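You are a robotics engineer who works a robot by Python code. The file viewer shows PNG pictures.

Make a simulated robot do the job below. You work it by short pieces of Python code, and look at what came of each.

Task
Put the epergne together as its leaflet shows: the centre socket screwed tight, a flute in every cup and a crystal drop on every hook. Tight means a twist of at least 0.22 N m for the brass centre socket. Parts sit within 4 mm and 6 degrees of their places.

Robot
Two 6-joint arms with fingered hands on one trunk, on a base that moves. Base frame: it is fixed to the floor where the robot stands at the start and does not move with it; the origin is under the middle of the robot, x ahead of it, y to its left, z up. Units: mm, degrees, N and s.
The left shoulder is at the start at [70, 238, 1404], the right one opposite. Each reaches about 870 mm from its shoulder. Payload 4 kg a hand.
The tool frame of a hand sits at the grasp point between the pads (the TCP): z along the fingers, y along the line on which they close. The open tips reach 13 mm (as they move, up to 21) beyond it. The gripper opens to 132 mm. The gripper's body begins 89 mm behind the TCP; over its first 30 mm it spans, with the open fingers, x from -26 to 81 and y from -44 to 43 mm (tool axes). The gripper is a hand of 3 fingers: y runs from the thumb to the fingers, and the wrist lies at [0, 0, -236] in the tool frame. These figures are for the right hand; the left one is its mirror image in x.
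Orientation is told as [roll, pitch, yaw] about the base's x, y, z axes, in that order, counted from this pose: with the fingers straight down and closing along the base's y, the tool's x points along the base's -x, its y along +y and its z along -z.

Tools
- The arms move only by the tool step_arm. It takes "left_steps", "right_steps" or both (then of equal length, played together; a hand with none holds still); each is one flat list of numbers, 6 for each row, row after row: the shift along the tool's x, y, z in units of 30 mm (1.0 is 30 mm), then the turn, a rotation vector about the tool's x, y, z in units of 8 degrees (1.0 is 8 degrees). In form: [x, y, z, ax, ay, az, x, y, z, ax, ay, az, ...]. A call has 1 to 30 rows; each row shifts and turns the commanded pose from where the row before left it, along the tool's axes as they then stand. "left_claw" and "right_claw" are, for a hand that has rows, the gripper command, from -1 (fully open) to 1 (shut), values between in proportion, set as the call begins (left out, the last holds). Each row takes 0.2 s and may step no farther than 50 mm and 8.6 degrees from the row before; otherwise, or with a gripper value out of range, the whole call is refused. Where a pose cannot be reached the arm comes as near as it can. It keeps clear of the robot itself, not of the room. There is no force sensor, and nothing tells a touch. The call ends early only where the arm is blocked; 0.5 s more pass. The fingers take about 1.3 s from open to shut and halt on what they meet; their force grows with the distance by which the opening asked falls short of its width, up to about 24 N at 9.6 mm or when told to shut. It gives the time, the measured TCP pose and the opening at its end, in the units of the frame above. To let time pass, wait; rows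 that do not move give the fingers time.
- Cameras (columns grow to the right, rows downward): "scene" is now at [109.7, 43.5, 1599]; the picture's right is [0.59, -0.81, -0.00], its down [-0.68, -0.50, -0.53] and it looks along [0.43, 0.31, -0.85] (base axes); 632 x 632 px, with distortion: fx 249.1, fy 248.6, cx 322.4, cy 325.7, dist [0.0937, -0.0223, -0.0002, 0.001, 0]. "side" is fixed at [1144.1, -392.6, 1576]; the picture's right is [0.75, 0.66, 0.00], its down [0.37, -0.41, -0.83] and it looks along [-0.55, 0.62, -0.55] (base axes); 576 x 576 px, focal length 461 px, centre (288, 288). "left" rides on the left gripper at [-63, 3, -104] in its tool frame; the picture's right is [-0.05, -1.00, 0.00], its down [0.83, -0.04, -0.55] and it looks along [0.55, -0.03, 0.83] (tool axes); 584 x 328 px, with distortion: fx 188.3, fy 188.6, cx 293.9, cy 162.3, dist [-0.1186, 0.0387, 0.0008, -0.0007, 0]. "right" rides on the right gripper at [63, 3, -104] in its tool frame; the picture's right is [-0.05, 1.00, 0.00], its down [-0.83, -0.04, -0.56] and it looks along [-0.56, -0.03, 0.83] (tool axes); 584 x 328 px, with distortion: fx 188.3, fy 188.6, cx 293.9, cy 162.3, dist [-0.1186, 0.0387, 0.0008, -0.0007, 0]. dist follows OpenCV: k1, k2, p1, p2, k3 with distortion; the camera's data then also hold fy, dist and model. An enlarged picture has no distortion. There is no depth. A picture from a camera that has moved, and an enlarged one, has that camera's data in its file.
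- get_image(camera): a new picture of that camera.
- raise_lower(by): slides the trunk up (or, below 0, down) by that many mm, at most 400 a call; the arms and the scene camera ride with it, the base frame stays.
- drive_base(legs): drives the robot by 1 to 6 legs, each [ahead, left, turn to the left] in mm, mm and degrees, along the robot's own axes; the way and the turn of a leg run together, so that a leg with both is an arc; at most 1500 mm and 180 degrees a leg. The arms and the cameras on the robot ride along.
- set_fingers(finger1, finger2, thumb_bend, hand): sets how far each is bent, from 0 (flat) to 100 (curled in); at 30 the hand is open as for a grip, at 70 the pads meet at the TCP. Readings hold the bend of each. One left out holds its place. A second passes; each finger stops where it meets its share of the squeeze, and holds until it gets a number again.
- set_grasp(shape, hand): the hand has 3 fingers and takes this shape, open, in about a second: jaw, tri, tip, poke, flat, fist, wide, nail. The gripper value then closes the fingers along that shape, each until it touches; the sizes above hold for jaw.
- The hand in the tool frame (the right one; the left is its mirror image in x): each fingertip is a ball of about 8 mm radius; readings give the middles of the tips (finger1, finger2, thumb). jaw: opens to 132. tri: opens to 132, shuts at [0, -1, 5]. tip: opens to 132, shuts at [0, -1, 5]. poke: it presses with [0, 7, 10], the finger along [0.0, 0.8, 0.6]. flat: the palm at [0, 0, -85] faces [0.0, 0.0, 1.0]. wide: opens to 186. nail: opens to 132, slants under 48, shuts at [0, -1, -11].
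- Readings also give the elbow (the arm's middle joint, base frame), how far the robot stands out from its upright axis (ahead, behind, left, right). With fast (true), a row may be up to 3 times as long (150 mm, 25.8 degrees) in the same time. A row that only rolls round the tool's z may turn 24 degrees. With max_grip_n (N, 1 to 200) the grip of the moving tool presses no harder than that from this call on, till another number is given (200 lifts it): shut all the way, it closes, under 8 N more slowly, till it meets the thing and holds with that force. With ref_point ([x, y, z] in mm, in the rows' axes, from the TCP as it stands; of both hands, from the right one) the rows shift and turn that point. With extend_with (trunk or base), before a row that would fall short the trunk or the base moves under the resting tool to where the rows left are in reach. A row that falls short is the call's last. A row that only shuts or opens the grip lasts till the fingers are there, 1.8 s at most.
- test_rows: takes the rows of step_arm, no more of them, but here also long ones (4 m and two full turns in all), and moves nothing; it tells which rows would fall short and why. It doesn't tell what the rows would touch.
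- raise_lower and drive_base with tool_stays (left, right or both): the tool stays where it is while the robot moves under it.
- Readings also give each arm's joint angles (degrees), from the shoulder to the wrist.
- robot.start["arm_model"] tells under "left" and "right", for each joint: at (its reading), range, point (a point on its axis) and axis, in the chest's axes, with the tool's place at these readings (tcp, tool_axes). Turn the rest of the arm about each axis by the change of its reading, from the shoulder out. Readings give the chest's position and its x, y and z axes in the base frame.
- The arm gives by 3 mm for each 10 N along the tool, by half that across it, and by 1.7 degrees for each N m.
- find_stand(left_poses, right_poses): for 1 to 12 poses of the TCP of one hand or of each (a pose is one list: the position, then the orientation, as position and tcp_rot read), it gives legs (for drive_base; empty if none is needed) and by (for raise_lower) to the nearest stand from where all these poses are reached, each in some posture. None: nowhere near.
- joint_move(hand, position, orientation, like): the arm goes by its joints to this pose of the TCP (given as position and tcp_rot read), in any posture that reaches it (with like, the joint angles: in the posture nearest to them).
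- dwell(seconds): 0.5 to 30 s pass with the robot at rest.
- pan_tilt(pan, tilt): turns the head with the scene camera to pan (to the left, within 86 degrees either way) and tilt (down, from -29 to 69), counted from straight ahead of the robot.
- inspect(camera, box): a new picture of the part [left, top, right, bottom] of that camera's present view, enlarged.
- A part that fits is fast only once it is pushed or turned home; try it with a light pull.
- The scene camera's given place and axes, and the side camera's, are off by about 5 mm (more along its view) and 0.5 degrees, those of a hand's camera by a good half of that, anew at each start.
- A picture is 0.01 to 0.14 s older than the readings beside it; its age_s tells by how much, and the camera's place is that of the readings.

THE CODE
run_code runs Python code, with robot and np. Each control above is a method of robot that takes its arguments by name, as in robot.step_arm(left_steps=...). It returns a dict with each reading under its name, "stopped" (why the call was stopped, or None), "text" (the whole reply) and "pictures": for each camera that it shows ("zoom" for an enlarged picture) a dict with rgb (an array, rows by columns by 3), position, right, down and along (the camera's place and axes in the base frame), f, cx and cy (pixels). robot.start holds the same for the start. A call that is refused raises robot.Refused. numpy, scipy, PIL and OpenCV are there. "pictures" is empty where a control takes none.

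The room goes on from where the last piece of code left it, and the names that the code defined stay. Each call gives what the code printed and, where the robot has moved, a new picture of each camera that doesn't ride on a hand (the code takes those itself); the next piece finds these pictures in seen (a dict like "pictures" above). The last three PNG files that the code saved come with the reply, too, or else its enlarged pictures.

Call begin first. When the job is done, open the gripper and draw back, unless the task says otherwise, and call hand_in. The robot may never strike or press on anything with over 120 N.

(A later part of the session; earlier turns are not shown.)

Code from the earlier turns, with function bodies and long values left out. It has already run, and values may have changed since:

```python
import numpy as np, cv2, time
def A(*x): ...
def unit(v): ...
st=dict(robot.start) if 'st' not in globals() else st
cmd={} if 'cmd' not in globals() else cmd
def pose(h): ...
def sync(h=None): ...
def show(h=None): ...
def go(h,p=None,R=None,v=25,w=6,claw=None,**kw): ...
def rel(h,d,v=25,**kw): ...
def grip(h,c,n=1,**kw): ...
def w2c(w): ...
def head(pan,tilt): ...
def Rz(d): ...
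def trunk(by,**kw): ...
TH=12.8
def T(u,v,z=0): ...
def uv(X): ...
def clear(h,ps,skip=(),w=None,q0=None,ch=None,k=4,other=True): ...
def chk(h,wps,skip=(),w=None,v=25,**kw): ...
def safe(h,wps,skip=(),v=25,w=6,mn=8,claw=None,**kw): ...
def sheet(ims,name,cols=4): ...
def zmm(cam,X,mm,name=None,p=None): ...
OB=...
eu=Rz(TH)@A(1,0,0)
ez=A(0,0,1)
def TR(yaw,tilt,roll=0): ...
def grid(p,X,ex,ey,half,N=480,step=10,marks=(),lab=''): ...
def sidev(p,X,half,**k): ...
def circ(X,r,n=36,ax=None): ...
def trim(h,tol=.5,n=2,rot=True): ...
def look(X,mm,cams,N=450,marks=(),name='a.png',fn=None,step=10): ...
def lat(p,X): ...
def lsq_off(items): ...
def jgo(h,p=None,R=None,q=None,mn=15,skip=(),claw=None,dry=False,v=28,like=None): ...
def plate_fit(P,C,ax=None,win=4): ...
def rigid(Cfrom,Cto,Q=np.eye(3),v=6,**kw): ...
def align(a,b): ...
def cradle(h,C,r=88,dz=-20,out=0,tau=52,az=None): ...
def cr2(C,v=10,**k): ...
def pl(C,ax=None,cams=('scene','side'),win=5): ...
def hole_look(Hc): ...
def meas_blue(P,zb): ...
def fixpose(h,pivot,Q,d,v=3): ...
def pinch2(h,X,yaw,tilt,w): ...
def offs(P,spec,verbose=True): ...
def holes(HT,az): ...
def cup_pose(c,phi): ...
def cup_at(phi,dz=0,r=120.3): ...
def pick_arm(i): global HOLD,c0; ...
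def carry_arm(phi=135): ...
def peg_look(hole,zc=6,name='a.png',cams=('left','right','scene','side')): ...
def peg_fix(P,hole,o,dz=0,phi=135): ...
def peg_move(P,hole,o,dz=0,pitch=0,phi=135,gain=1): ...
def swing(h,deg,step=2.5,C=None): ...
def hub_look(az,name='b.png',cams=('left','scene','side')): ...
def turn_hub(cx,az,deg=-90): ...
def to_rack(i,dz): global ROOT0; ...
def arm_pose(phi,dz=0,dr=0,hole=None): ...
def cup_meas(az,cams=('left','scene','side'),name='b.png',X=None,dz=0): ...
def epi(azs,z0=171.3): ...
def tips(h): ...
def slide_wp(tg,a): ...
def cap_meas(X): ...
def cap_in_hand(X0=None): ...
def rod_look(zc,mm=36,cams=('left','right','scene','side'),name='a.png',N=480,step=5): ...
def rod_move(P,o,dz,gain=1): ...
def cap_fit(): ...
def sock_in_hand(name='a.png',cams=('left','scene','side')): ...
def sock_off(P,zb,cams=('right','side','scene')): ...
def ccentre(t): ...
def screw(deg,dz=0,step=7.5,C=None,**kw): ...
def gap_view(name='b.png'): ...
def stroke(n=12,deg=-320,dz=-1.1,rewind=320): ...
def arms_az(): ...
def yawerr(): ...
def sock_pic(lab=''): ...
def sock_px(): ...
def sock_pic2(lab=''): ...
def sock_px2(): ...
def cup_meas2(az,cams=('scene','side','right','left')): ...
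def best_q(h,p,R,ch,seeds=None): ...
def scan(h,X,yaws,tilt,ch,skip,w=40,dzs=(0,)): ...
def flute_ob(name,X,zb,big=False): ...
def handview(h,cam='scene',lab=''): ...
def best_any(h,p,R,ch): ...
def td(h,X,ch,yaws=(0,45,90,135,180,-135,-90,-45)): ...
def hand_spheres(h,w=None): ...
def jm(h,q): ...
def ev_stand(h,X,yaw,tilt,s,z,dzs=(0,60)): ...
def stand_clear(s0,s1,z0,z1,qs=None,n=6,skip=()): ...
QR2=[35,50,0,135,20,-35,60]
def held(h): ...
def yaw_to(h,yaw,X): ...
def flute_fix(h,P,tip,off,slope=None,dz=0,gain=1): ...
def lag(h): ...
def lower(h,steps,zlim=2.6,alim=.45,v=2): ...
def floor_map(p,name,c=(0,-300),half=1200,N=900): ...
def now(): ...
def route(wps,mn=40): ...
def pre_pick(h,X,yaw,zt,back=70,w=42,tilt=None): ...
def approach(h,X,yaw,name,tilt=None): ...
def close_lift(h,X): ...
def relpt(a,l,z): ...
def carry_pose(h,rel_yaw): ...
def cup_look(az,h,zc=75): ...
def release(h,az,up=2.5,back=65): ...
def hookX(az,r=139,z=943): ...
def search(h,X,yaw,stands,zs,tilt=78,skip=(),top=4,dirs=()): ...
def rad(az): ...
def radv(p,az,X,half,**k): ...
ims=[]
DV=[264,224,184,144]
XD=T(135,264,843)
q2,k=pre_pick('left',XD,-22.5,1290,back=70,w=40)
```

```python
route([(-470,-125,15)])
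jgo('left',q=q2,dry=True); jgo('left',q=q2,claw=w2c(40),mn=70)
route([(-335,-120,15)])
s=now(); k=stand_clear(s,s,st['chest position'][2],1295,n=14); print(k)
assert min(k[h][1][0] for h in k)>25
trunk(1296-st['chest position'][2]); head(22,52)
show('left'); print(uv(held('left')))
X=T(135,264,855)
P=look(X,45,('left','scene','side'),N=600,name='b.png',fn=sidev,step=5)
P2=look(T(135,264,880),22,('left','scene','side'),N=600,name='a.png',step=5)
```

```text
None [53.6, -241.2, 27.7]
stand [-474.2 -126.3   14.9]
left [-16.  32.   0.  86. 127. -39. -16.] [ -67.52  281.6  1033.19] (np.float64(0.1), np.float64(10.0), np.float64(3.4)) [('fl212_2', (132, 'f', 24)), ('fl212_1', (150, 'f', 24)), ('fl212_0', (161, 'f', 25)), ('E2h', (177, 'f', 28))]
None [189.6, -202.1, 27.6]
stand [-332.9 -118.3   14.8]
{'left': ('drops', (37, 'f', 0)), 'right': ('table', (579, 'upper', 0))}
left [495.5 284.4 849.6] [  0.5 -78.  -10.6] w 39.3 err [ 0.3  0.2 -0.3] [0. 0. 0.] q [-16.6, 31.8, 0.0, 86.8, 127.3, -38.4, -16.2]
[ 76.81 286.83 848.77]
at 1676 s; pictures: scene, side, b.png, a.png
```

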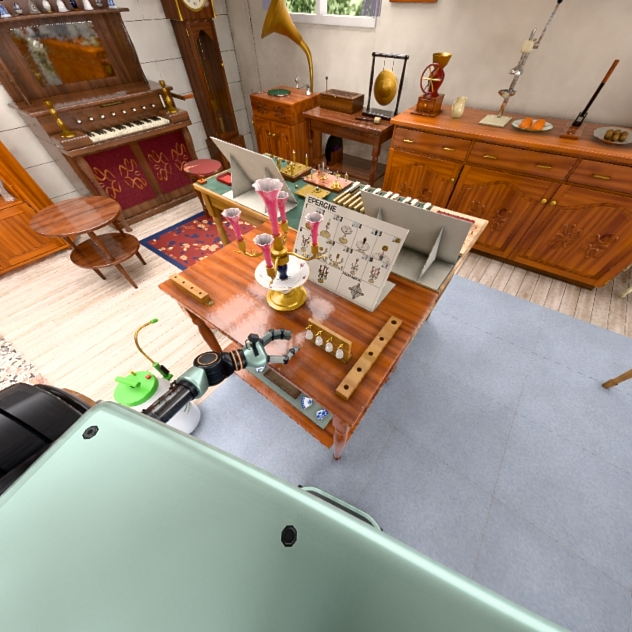

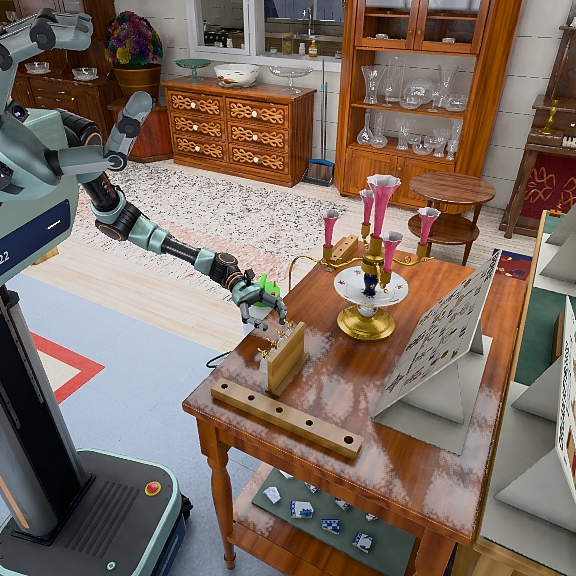

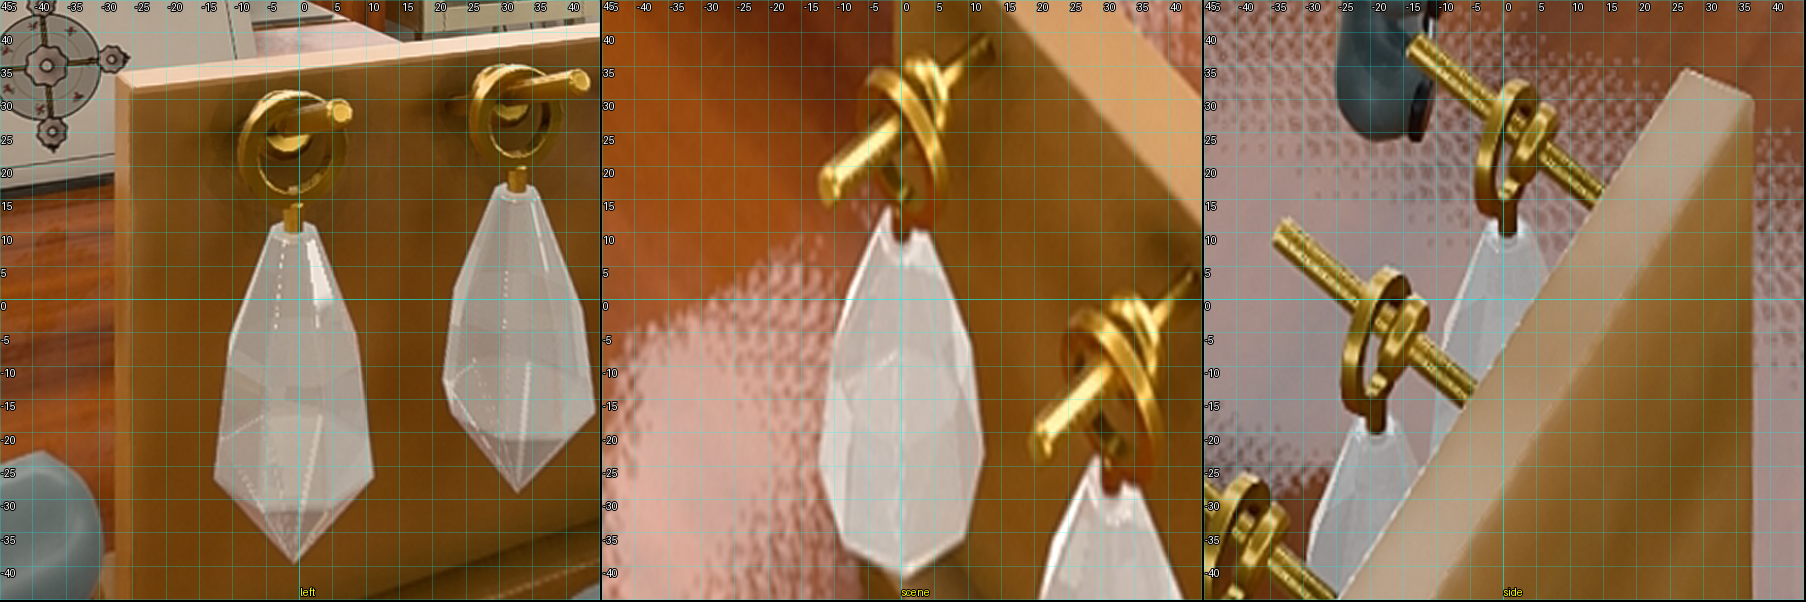

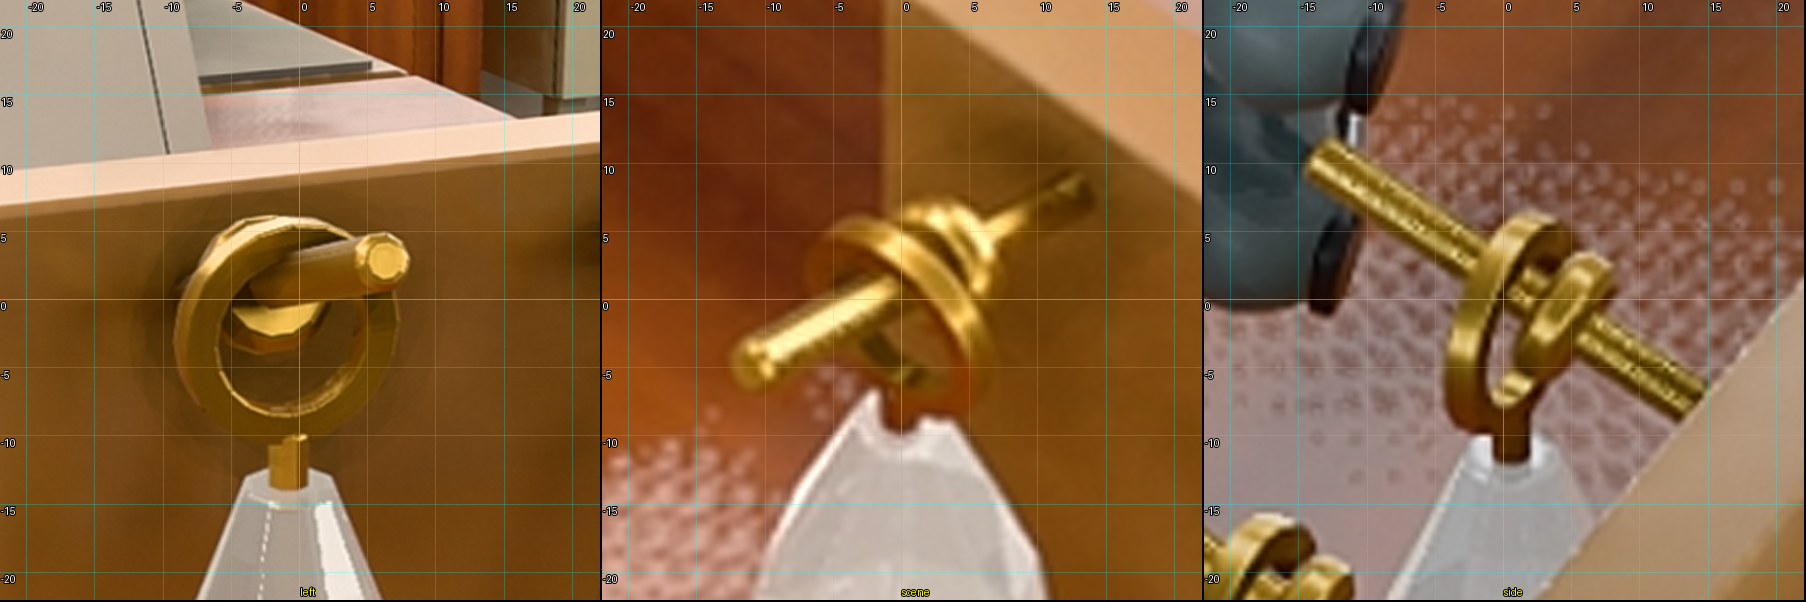

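```python
d,r_=lsq_off([(lat(P['left'],X),-.8),(lat(P['scene'],X),0),(lat(P['side'],X),.6)]); C=T(135,264,839)+d; print(uv(C),r_)
DT=84
def drop_pose(h,C,yaw,short=1.5,side=0,tilt=None):
    R=TR(yaw,tilt or DT,0 if h=='left' else 180)@Rz(5 if h=='left' else -5)
    return np.array(C)-R[:,2]*(4.5+short)+R[:,1]*side,R
OB.pop('drops',None)
def drop_ob(name,X):
    for k in [k for k in OB if k.startswith(name)]: OB.pop(k)
    if X is not None:
        z=X[2]; OB[name+'a']=('cyl',A(*X),11.5,z-22,z-3); OB[name+'b']=('cyl',A(*X),10,z-3,z+12); OB[name+'c']=('cyl',A(*X),8,z+12,z+48)
for i,v_ in enumerate(DV): drop_ob('dr%d'%i,T(135.5,v_+.5,839))
p,R=drop_pose('left',C,-22.5,side=1); b=unit(A(R[0,2],R[1,2],0))
grip('left',w2c(29),3,max_grip_n=6)
print(clear('left',[(p,R)],k=6))
chk('left',[(p-b*45,R),(p-b*15,R)]); safe('left',[(p-b*45,R),(p-b*15,R)],v=10,mn=3); trim('left'); show('left')
P=look(C,35,('left','scene','side'),N=600,name='b.png',marks=list(tips('left')),step=5)
```

```text
[135.5  264.54 839.  ] [ 0.1  -0.07  0.1 ]
[('droprack', (2, 'f', 0)), ('dr0a', (3, 'th', 0)), ('dr1a', (3, 'th', 0)), ('dr1b', (4, 'th', 0)), ('dr0b', (5, 'th', 0)), ('dr0c', (7, 'f', 0))]
left q [ -7.  23.   0.  75. 128. -45. -29.] err 0.1 margin 30.5 jump 7.6 [('dr0a', (9, 'th', 5)), ('dr0b', (9, 'f', 5)), ('dr0c', (11, 'f', 5)), ('dr1a', (16, 'th', 5))]
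left [542.5 278.  842. ] [ 40.8 -82.1 -50.6] w 29.9 err [ 1.47 -1.5   2.29] [ 0.17 -0.06  0.15] q [-7.7, 23.3, 0.0, 76.3, 127.7, -43.9, -28.4]
at 1680 s; pictures: scene, side, b.png
```

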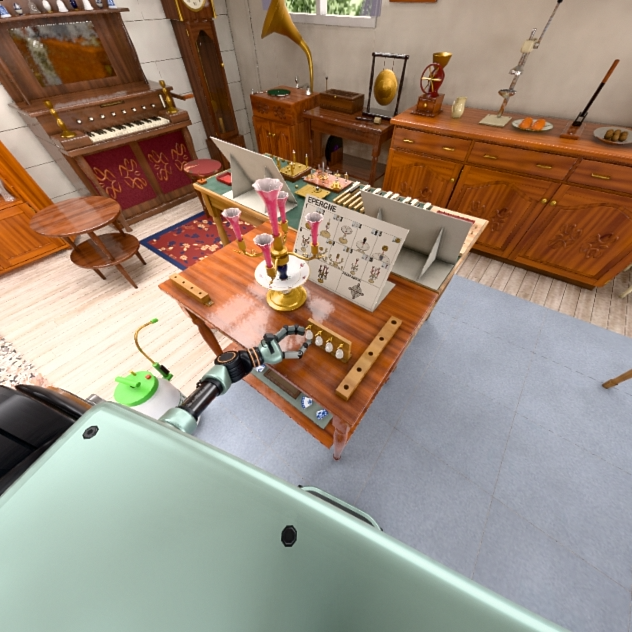

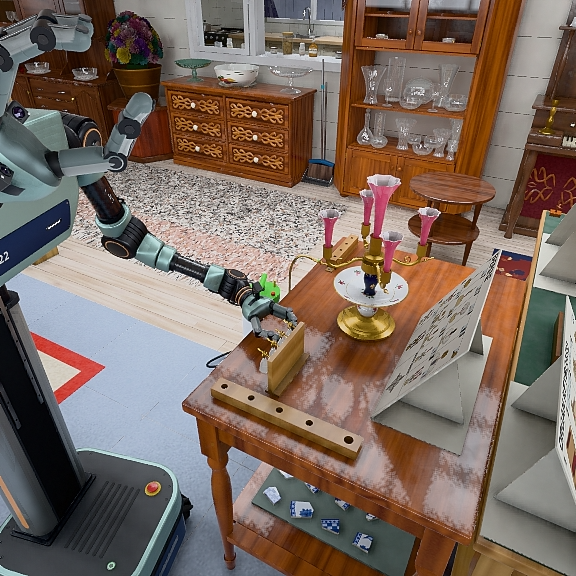

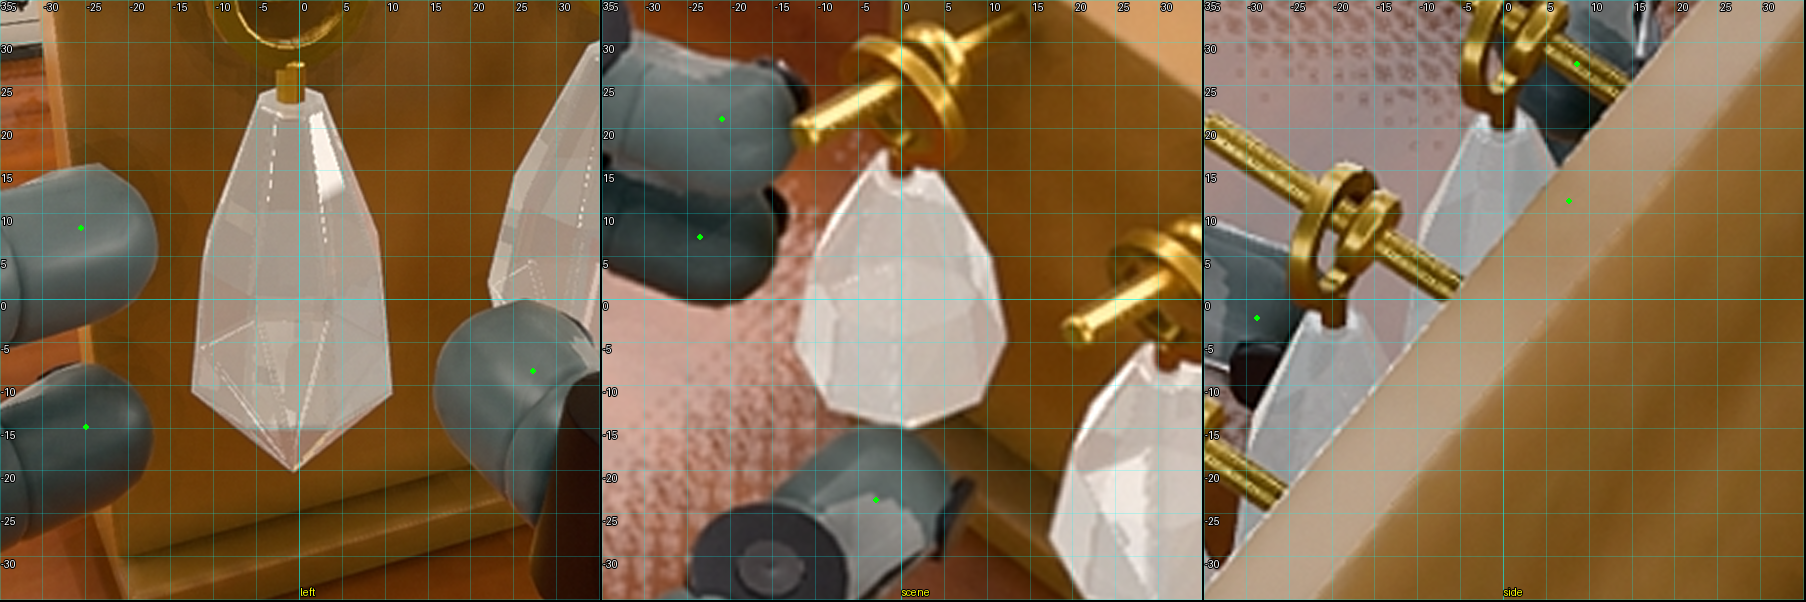

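```python
sync('left'); go('left',p,R,v=4); show('left'); print([uv(t).round(1) for t in tips('left')])
P=look(C+ez*10,40,('left','scene','side'),N=600,name='b.png',marks=list(tips('left')),step=5)
```

```text
left [555.8 276.8 838.8] [ 40.6 -82.2 -50.9] w 29.9 err [-0.02 -0.18 -0.91] [ 0.08 -0.1  -0.35] q [-5.3, 22.0, 0.0, 74.2, 125.5, -44.7, -27.6]
[array([144.7, 285.2, 852. ]), array([142.7, 287.5, 828.9]), array([124.8, 243.2, 836.5])]
at 1682 s; pictures: scene, side, b.png
```

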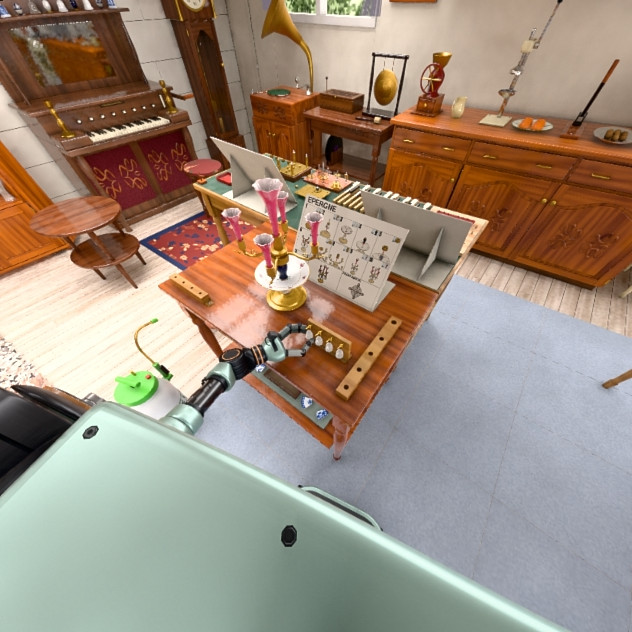

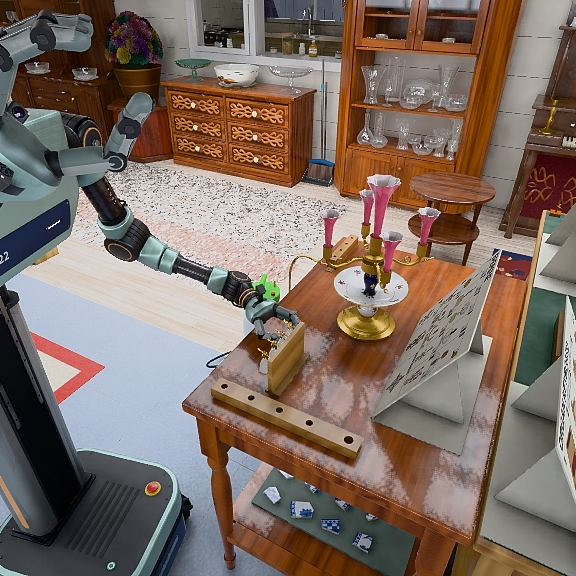

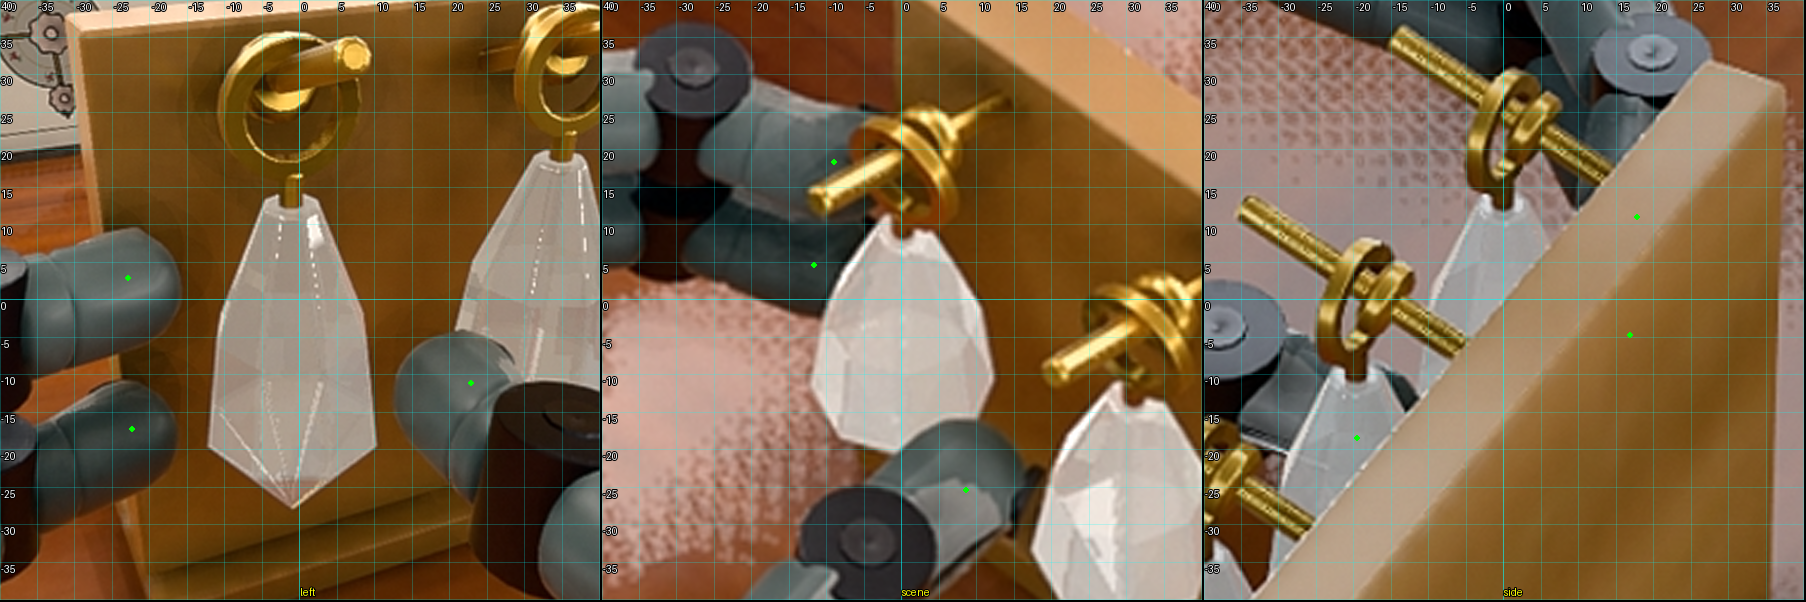

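```python
grip('left',1,6,max_grip_n=4); print(st['left_width'],st['left_fingertips'])
grip('left',1,3,max_grip_n=10); print(st['left_width'],st['left_fingertips']); show('left')
P=look(C+ez*10,40,('left','scene','side'),N=600,name='b.png',marks=list(tips('left')),step=5)
```

```text
15.9 [[-11.8, 16.4, 4.7], [11.9, 17.4, 6.0], [-0.2, -18.0, 5.9]]
15.8 [[-12.2, 15.5, 4.7], [12.7, 17.4, 4.8], [-0.2, -16.9, 4.3]]
left [555.6 276.7 838.7] [ 40.5 -82.1 -50.7] w 15.8 err [-0.22 -0.28 -1.01] [ 0.15 -0.03 -0.25] q [-5.3, 22.0, 0.0, 74.3, 125.5, -44.7, -27.6]
at 1684 s; pictures: scene, side, b.png
```

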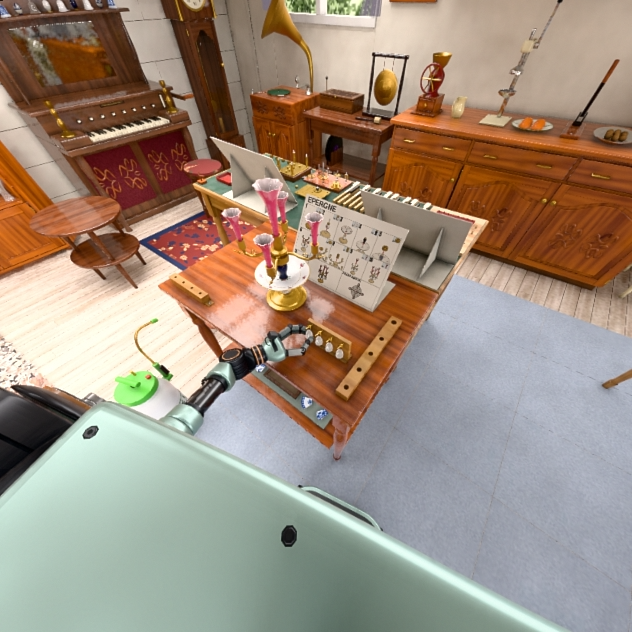

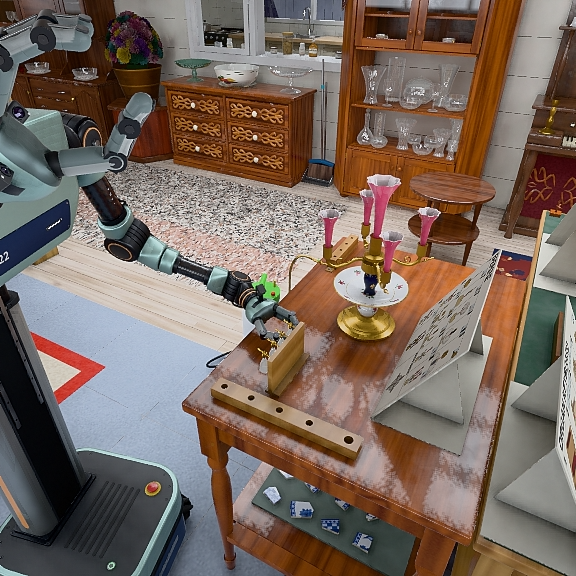

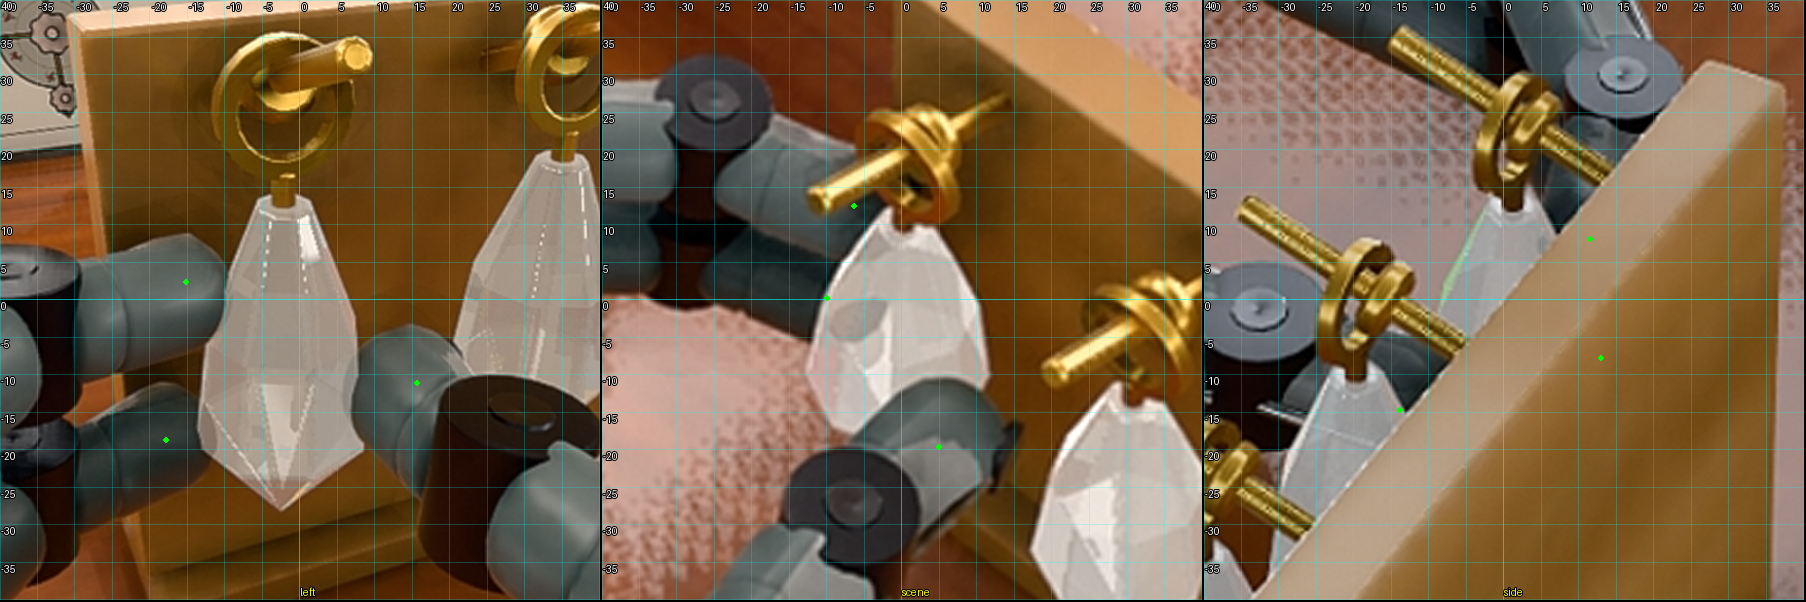

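```python
PIN=lambda az: rad(az)*np.cos(np.radians(19))+ez*np.sin(np.radians(19))
rel('left',ez*3.5-eu*1.5,v=2); rel('left',PIN(180)*10,v=3); show('left')
P=look(C+ez*35-eu*10,25,('left','scene','side'),N=600,name='b.png',step=5)
```

```text
left [543.2 273.8 844.6] [ 40.5 -82.5 -50.8] w 16.5 err [-1.93 -0.75 -1.87] [-0.16 -0.28 -0.35] q [-7.8, 23.1, 0.0, 77.1, 127.1, -44.0, -27.4]
at 1687 s; pictures: scene, side, b.png
```

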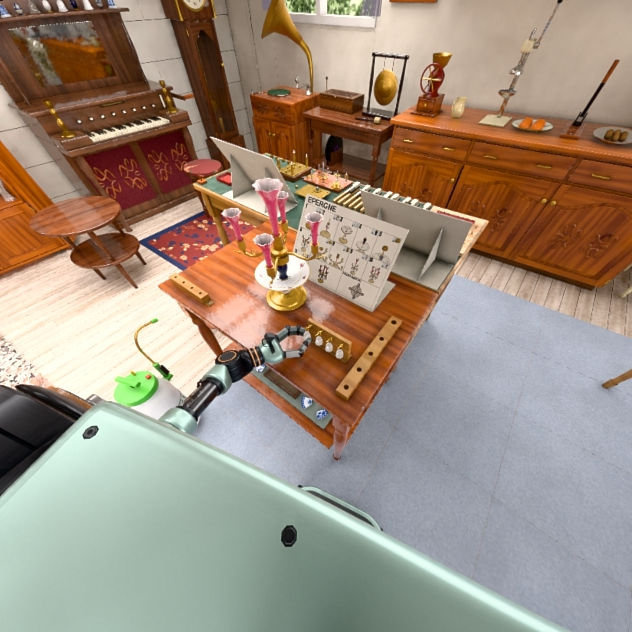

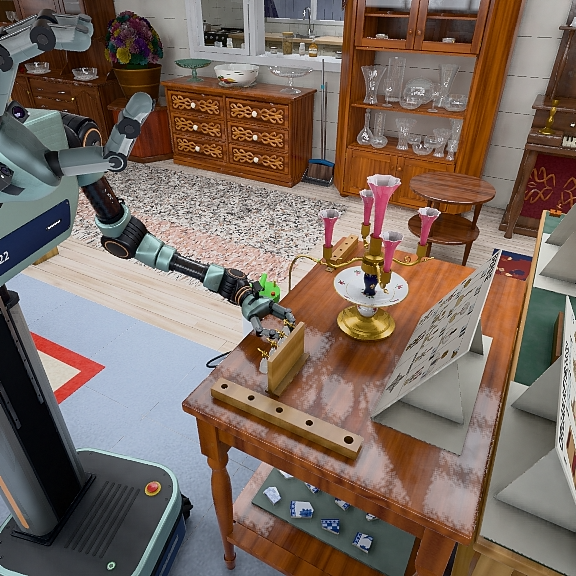

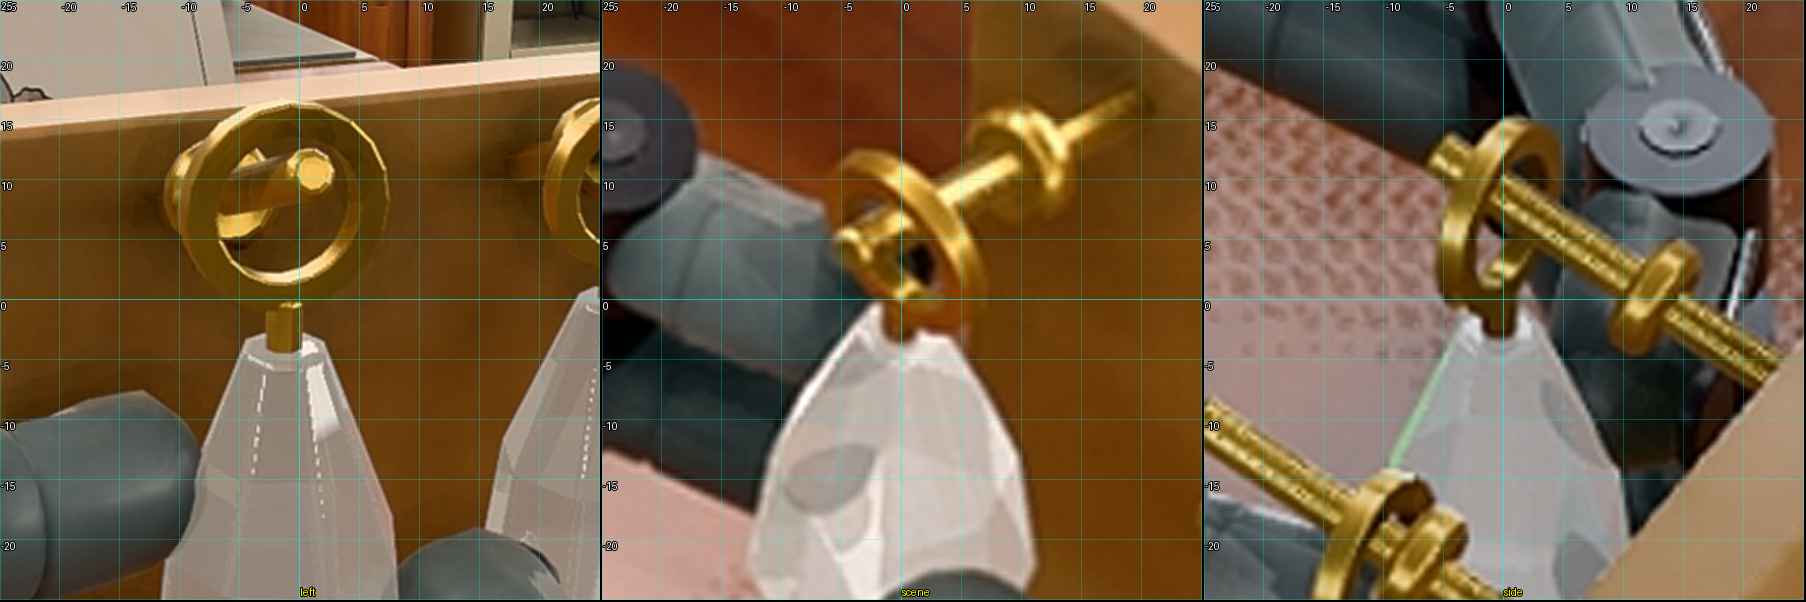

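```python
rel('left',PIN(180)*25+ez*1,v=6); drop_ob('dr0',None)
safe('left',[(cmd['left'][0]+ez*70-eu*10,None)],v=12); show('left')
# ring centre expected in the tool frame from the gripping pose
p0,R0_=drop_pose('left',C,-22.5,side=1)
RING0=R0_.T@(A(C[0],C[1],877.5)-p0)+A(0,1,1); print(RING0)
def ringX(h,r): p,R=pose(h); return p+R@r
X=ringX('left',RING0)
P=look(X-ez*25,42,('left','scene','side'),N=600,name='a.png',step=5,fn=sidev)
P2=look(X,16,('left','scene','side'),N=600,name='b.png',step=5,marks=[circ(X,8.4,ax=eu),circ(X,5.8,ax=eu)])
```

```text
left [511.8 266.4 924. ] [ 39.  -82.4 -49.3] w 16.1 err [-0.53 -0.7  -1.61] [-0.21 -0.06 -0.33] q [-19.9, 35.5, 0.0, 99.2, 132.5, -32.3, -18.6]
[-38.14   3.34   2.98]
at 1690 s; pictures: scene, side, a.png, b.png
```

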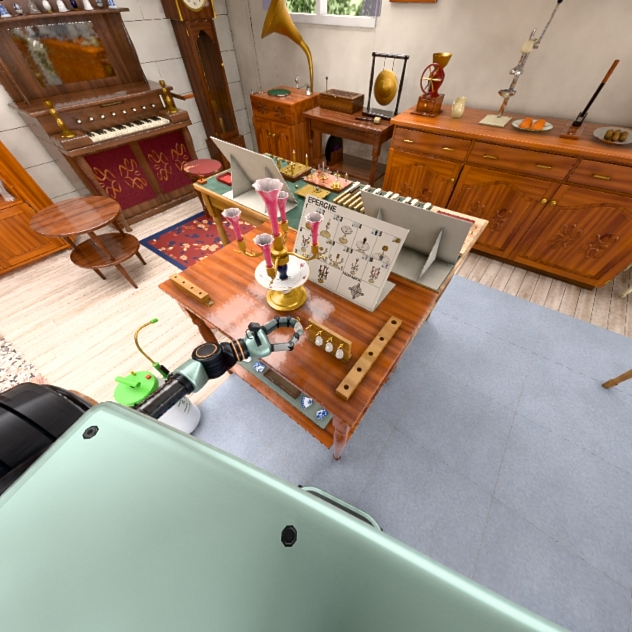

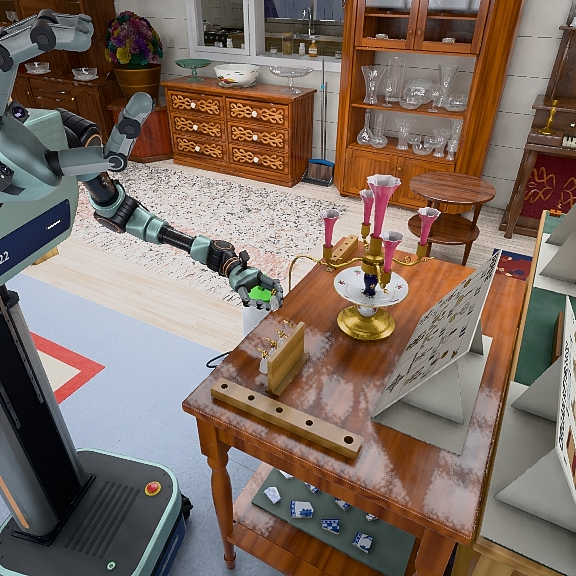

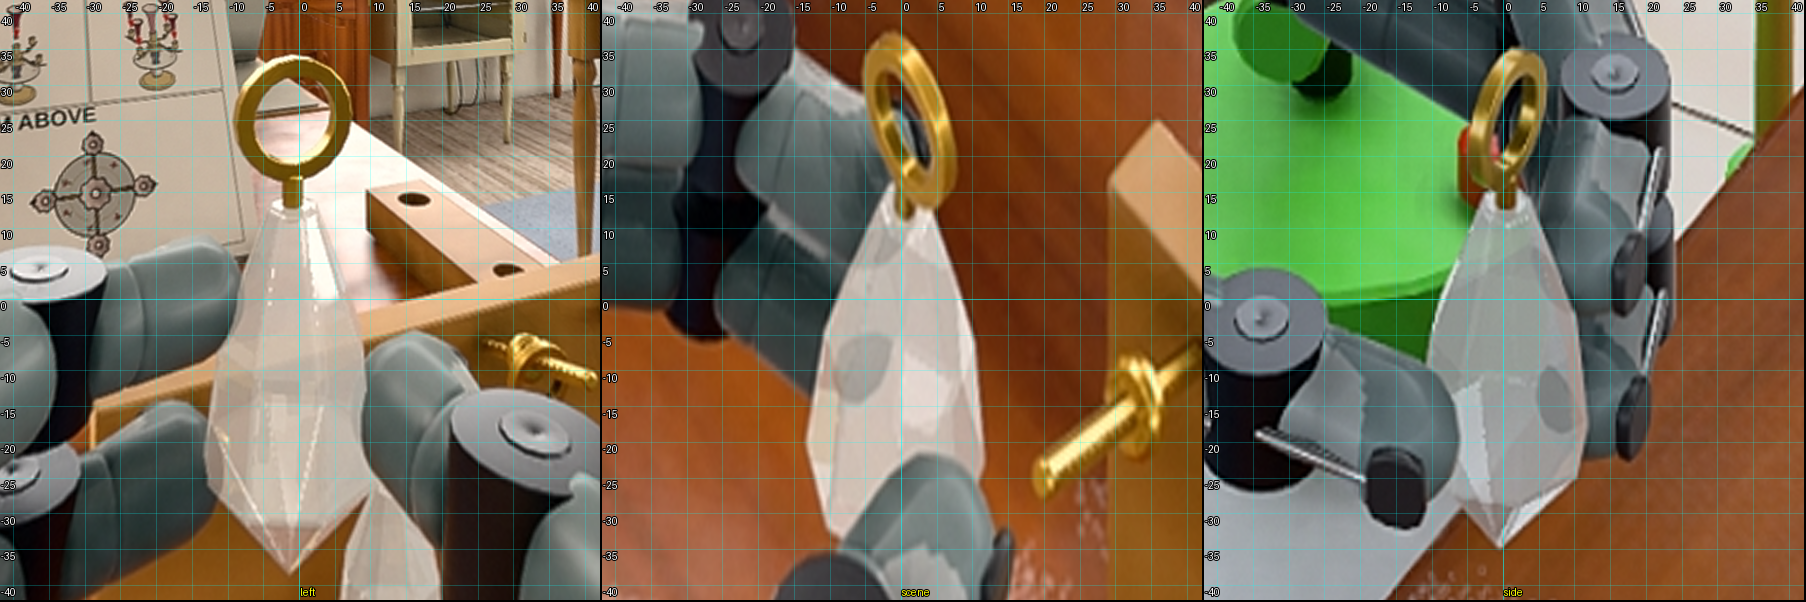

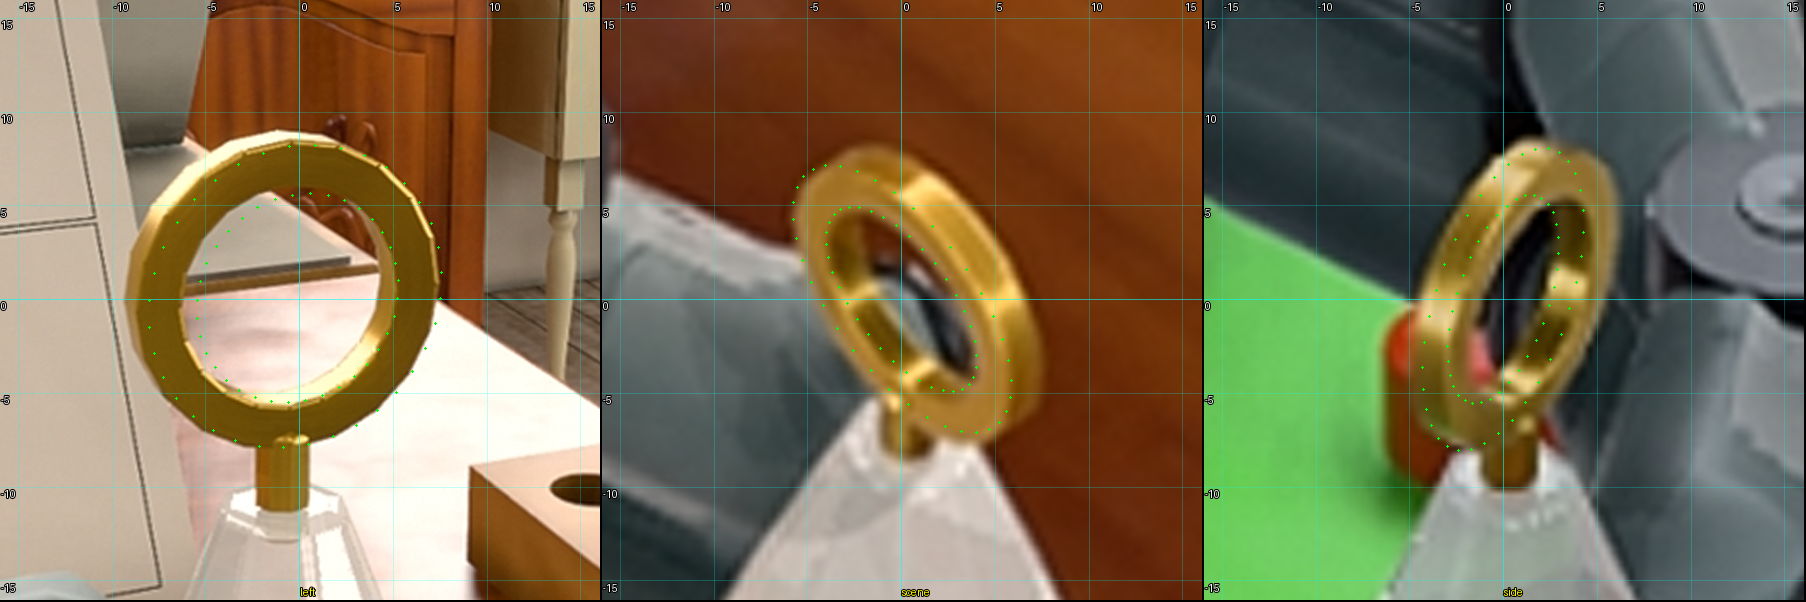

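```python
def tri3(P,X,obs):
    M=[];bb=[]
    for c,(a,b_) in obs.items():
        p=P[c]; o=A(*p['position']); d=unit(np.array(X)-o); ex=unit(np.cross(d,ez)); ey=np.cross(d,ex)
        r=unit(X+a*ex-b_*ey-o); N=np.eye(3)-np.outer(r,r); M.append(N); bb.append(N@o)
    M=np.vstack(M); bb=np.concatenate(bb); x=np.linalg.lstsq(M,bb,rcond=None)[0]
    return x,np.linalg.norm((M@x-bb).reshape(-1,3),axis=1).round(1)
Xr,res=tri3(P2,X,dict(left=(-.9,.5),scene=(.9,.3),side=(.7,.3))); print(Xr-X,res)
p,R=pose('left'); HD=dict(h='left',ring=R.T@(Xr-p),ax=R.T@eu,up=R.T@ez); print(HD)
def hang_pose(HD,ringaz,Xring):
    """pose that puts the held ring's centre at Xring, upright, with its axis along the table azimuth ringaz"""
    up=unit(HD['up']); ax=unit(HD['ax']-up*(HD['ax']@up)); Bt=np.c_[ax,np.cross(up,ax),up]
    a=rad(ringaz); Bw=np.c_[a,np.cross(ez,a),ez]; R=Bw@Bt.T
    return np.array(Xring)-R@HD['ring'],R
def pinpt(az,r): return hookX(az,r,982+(r-135)*7/20.5)
route([(-450,-118,0)])
s=now(); off=T(s[0],s[1],0)-T(-270,410,0)
tg=hang_pose(HD,122+180,pinpt(122,230)+off); chk('left',[tg]); safe('left',[tg],v=20)
route([(-450,410,0)])
k=stand_clear(now(),(-272,410,0),1296,1296); print(k)
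```

```text
[0.84 0.33 0.25] [0.4 0.5 0.3]
{'h': 'left', 'ring': array([-38.43,   3.84,   3.72]), 'ax': array([-0.06,  0.39,  0.92]), 'up': array([-0.99,  0.08, -0.1 ])}
None [75.1, -227.2, 12.4]
stand [-450.1 -117.4   -0.4]
left q [-10.  49.   0.  88. 135. -81. -16.] err 0.0 margin 25.8 jump 6.4 [('dr2c', (67, 'f', 0)), ('dr3c', (68, 'f', 0)), ('dr1c', (76, 'f', 0)), ('dr3b', (86, 'f', 0))]
None [-44.4, 288.1, 12.6]
stand [-452.5  411.6   -0.2]
{'left': ('E1h', (64, 'f', 0)), 'right': ('table', (330, 'elbow', 0))}
at 1698 s; pictures: scene, side
```

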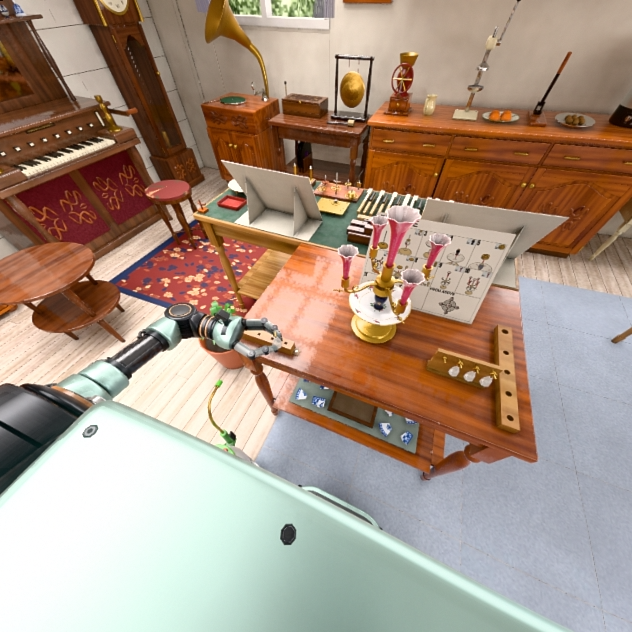

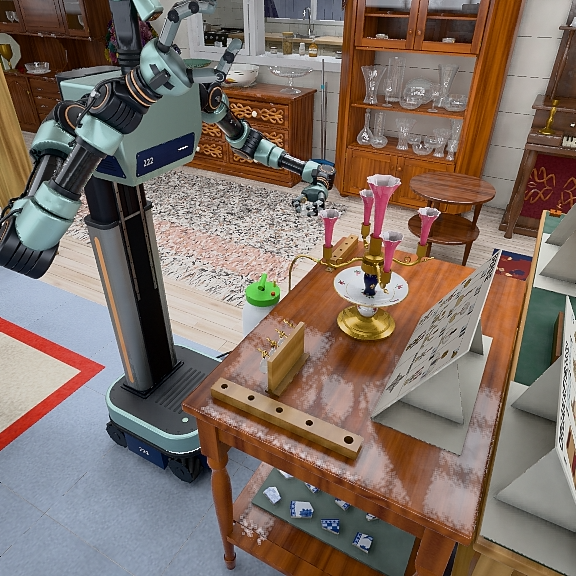

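```python
route([(-275,410,0)]); head(22,45)
tg=hang_pose(HD,302,pinpt(122,166)); chk('left',[tg]); safe('left',[tg],v=10); trim('left'); show('left')
def hook_look(az,r,cams=('left','scene','side'),mm=22,name='b.png'):
    X=pinpt(az,r); Xr=ringX(HD['h'],HD['ring'])
    return look(X,mm,cams,N=600,name=name,step=5,marks=[Xr,pinpt(az,155.5),pinpt(az,135)]),X
P2,X=hook_look(122,158)
```

```text
None [129.2, 330.3, 12.5]
stand [-273.8  414.3   -0.3]
left q [ -2.  35.   0.  85. 120. -83. -10.] err 0.0 margin 31.7 jump 5.1 [('E1h', (13, 'f', 3)), ('E1cup', (29, 'f', 3)), ('E1b', (34, 'f', 3)), ('fl122_0', (40, 'f', 3))]
left [513.1 637.6 954.4] [  39.1  -82.3 -107.1] w 15.8 err [-1.46 -2.15 -0.16] [ 0.09 -0.04  0.3 ] q [-2.4, 35.4, 0.0, 86.3, 120.2, -82.1, -9.7]
at 1705 s; pictures: scene, side, b.png
```

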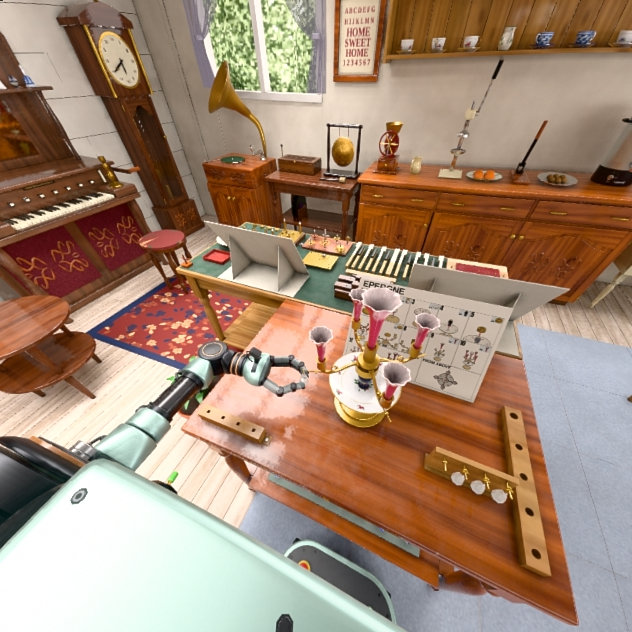

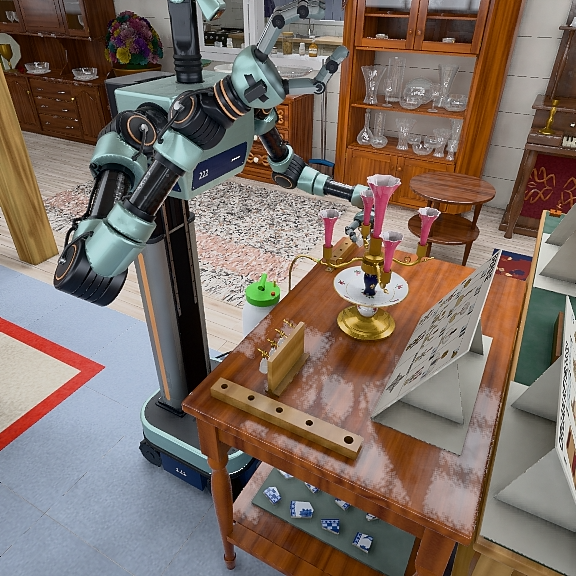

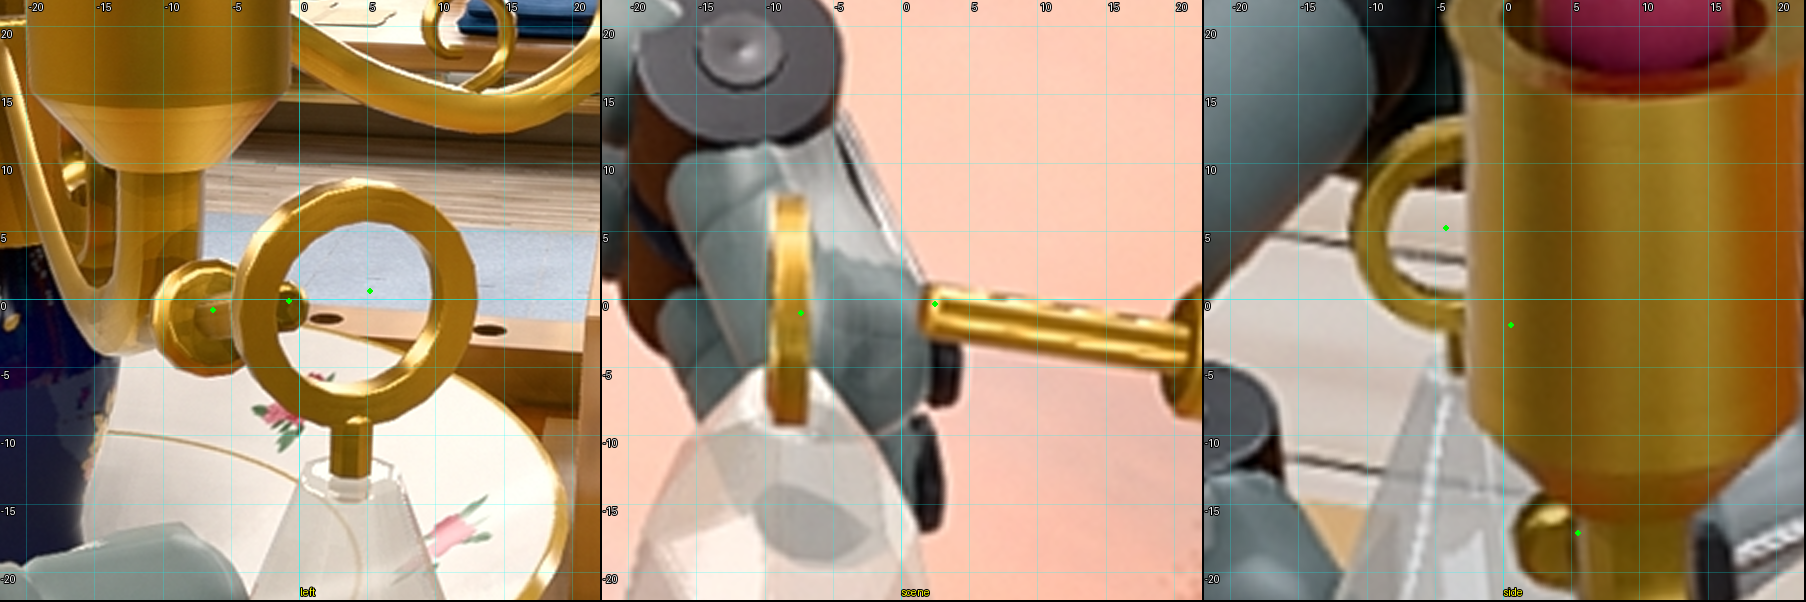

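```python
def hk(az,d): return A(d@rad(az),d@rad(az+90),d[2]).round(1)
def ring_off(P,X,az,ring,tip,col=None):
    a,r1=tri3(P,X,ring); t,r2=tri3(P,X,tip); d=a-t
    if col: c,r3=tri3(P,X,col); print('pin dir',hk(az,t-c))
    s=d@rad(az); e=d-PIN(az)*s/np.cos(np.radians(19))
    print('ring-tip (rad,tan,z)',hk(az,d),'off the pin line',hk(az,e),r1,r2,'tip',hk(az,t-pinpt(az,155.5)))
    return s,e
s_,e_=ring_off(P2,X,122,dict(left=(4.1,-.2),scene=(-8.2,-.8)),dict(left=(-1.3,-.5),scene=(1.7,-.8)),dict(left=(-6.5,-1.4),scene=(21.5,-3.7)))
```

```text
pin dir [20.  -0.   7.1]
ring-tip (rad,tan,z) [10.   1.8  3.2] off the pin line [-0.   1.8 -0.2] [0.3 0.3] [0.5 0.5] tip [ 0.6 -0.3 -0.5]
at 1705 s; pictures: none, as the robot has not moved
```

```python
rel('left',-e_-PIN(122)*4,v=3); rel('left',-PIN(122)*13,v=3); show('left')
P2,X=hook_look(122,148)
```

```text
left [526.4 630.7 949.7] [  39.   -82.3 -107. ] w 14.4 err [-0.77  1.07  0.45] [ 0.1  -0.03  0.3 ] q [-0.1, 32.2, 0.0, 84.6, 116.9, -82.9, -8.9]
at 1707 s; pictures: scene, side, b.png
```

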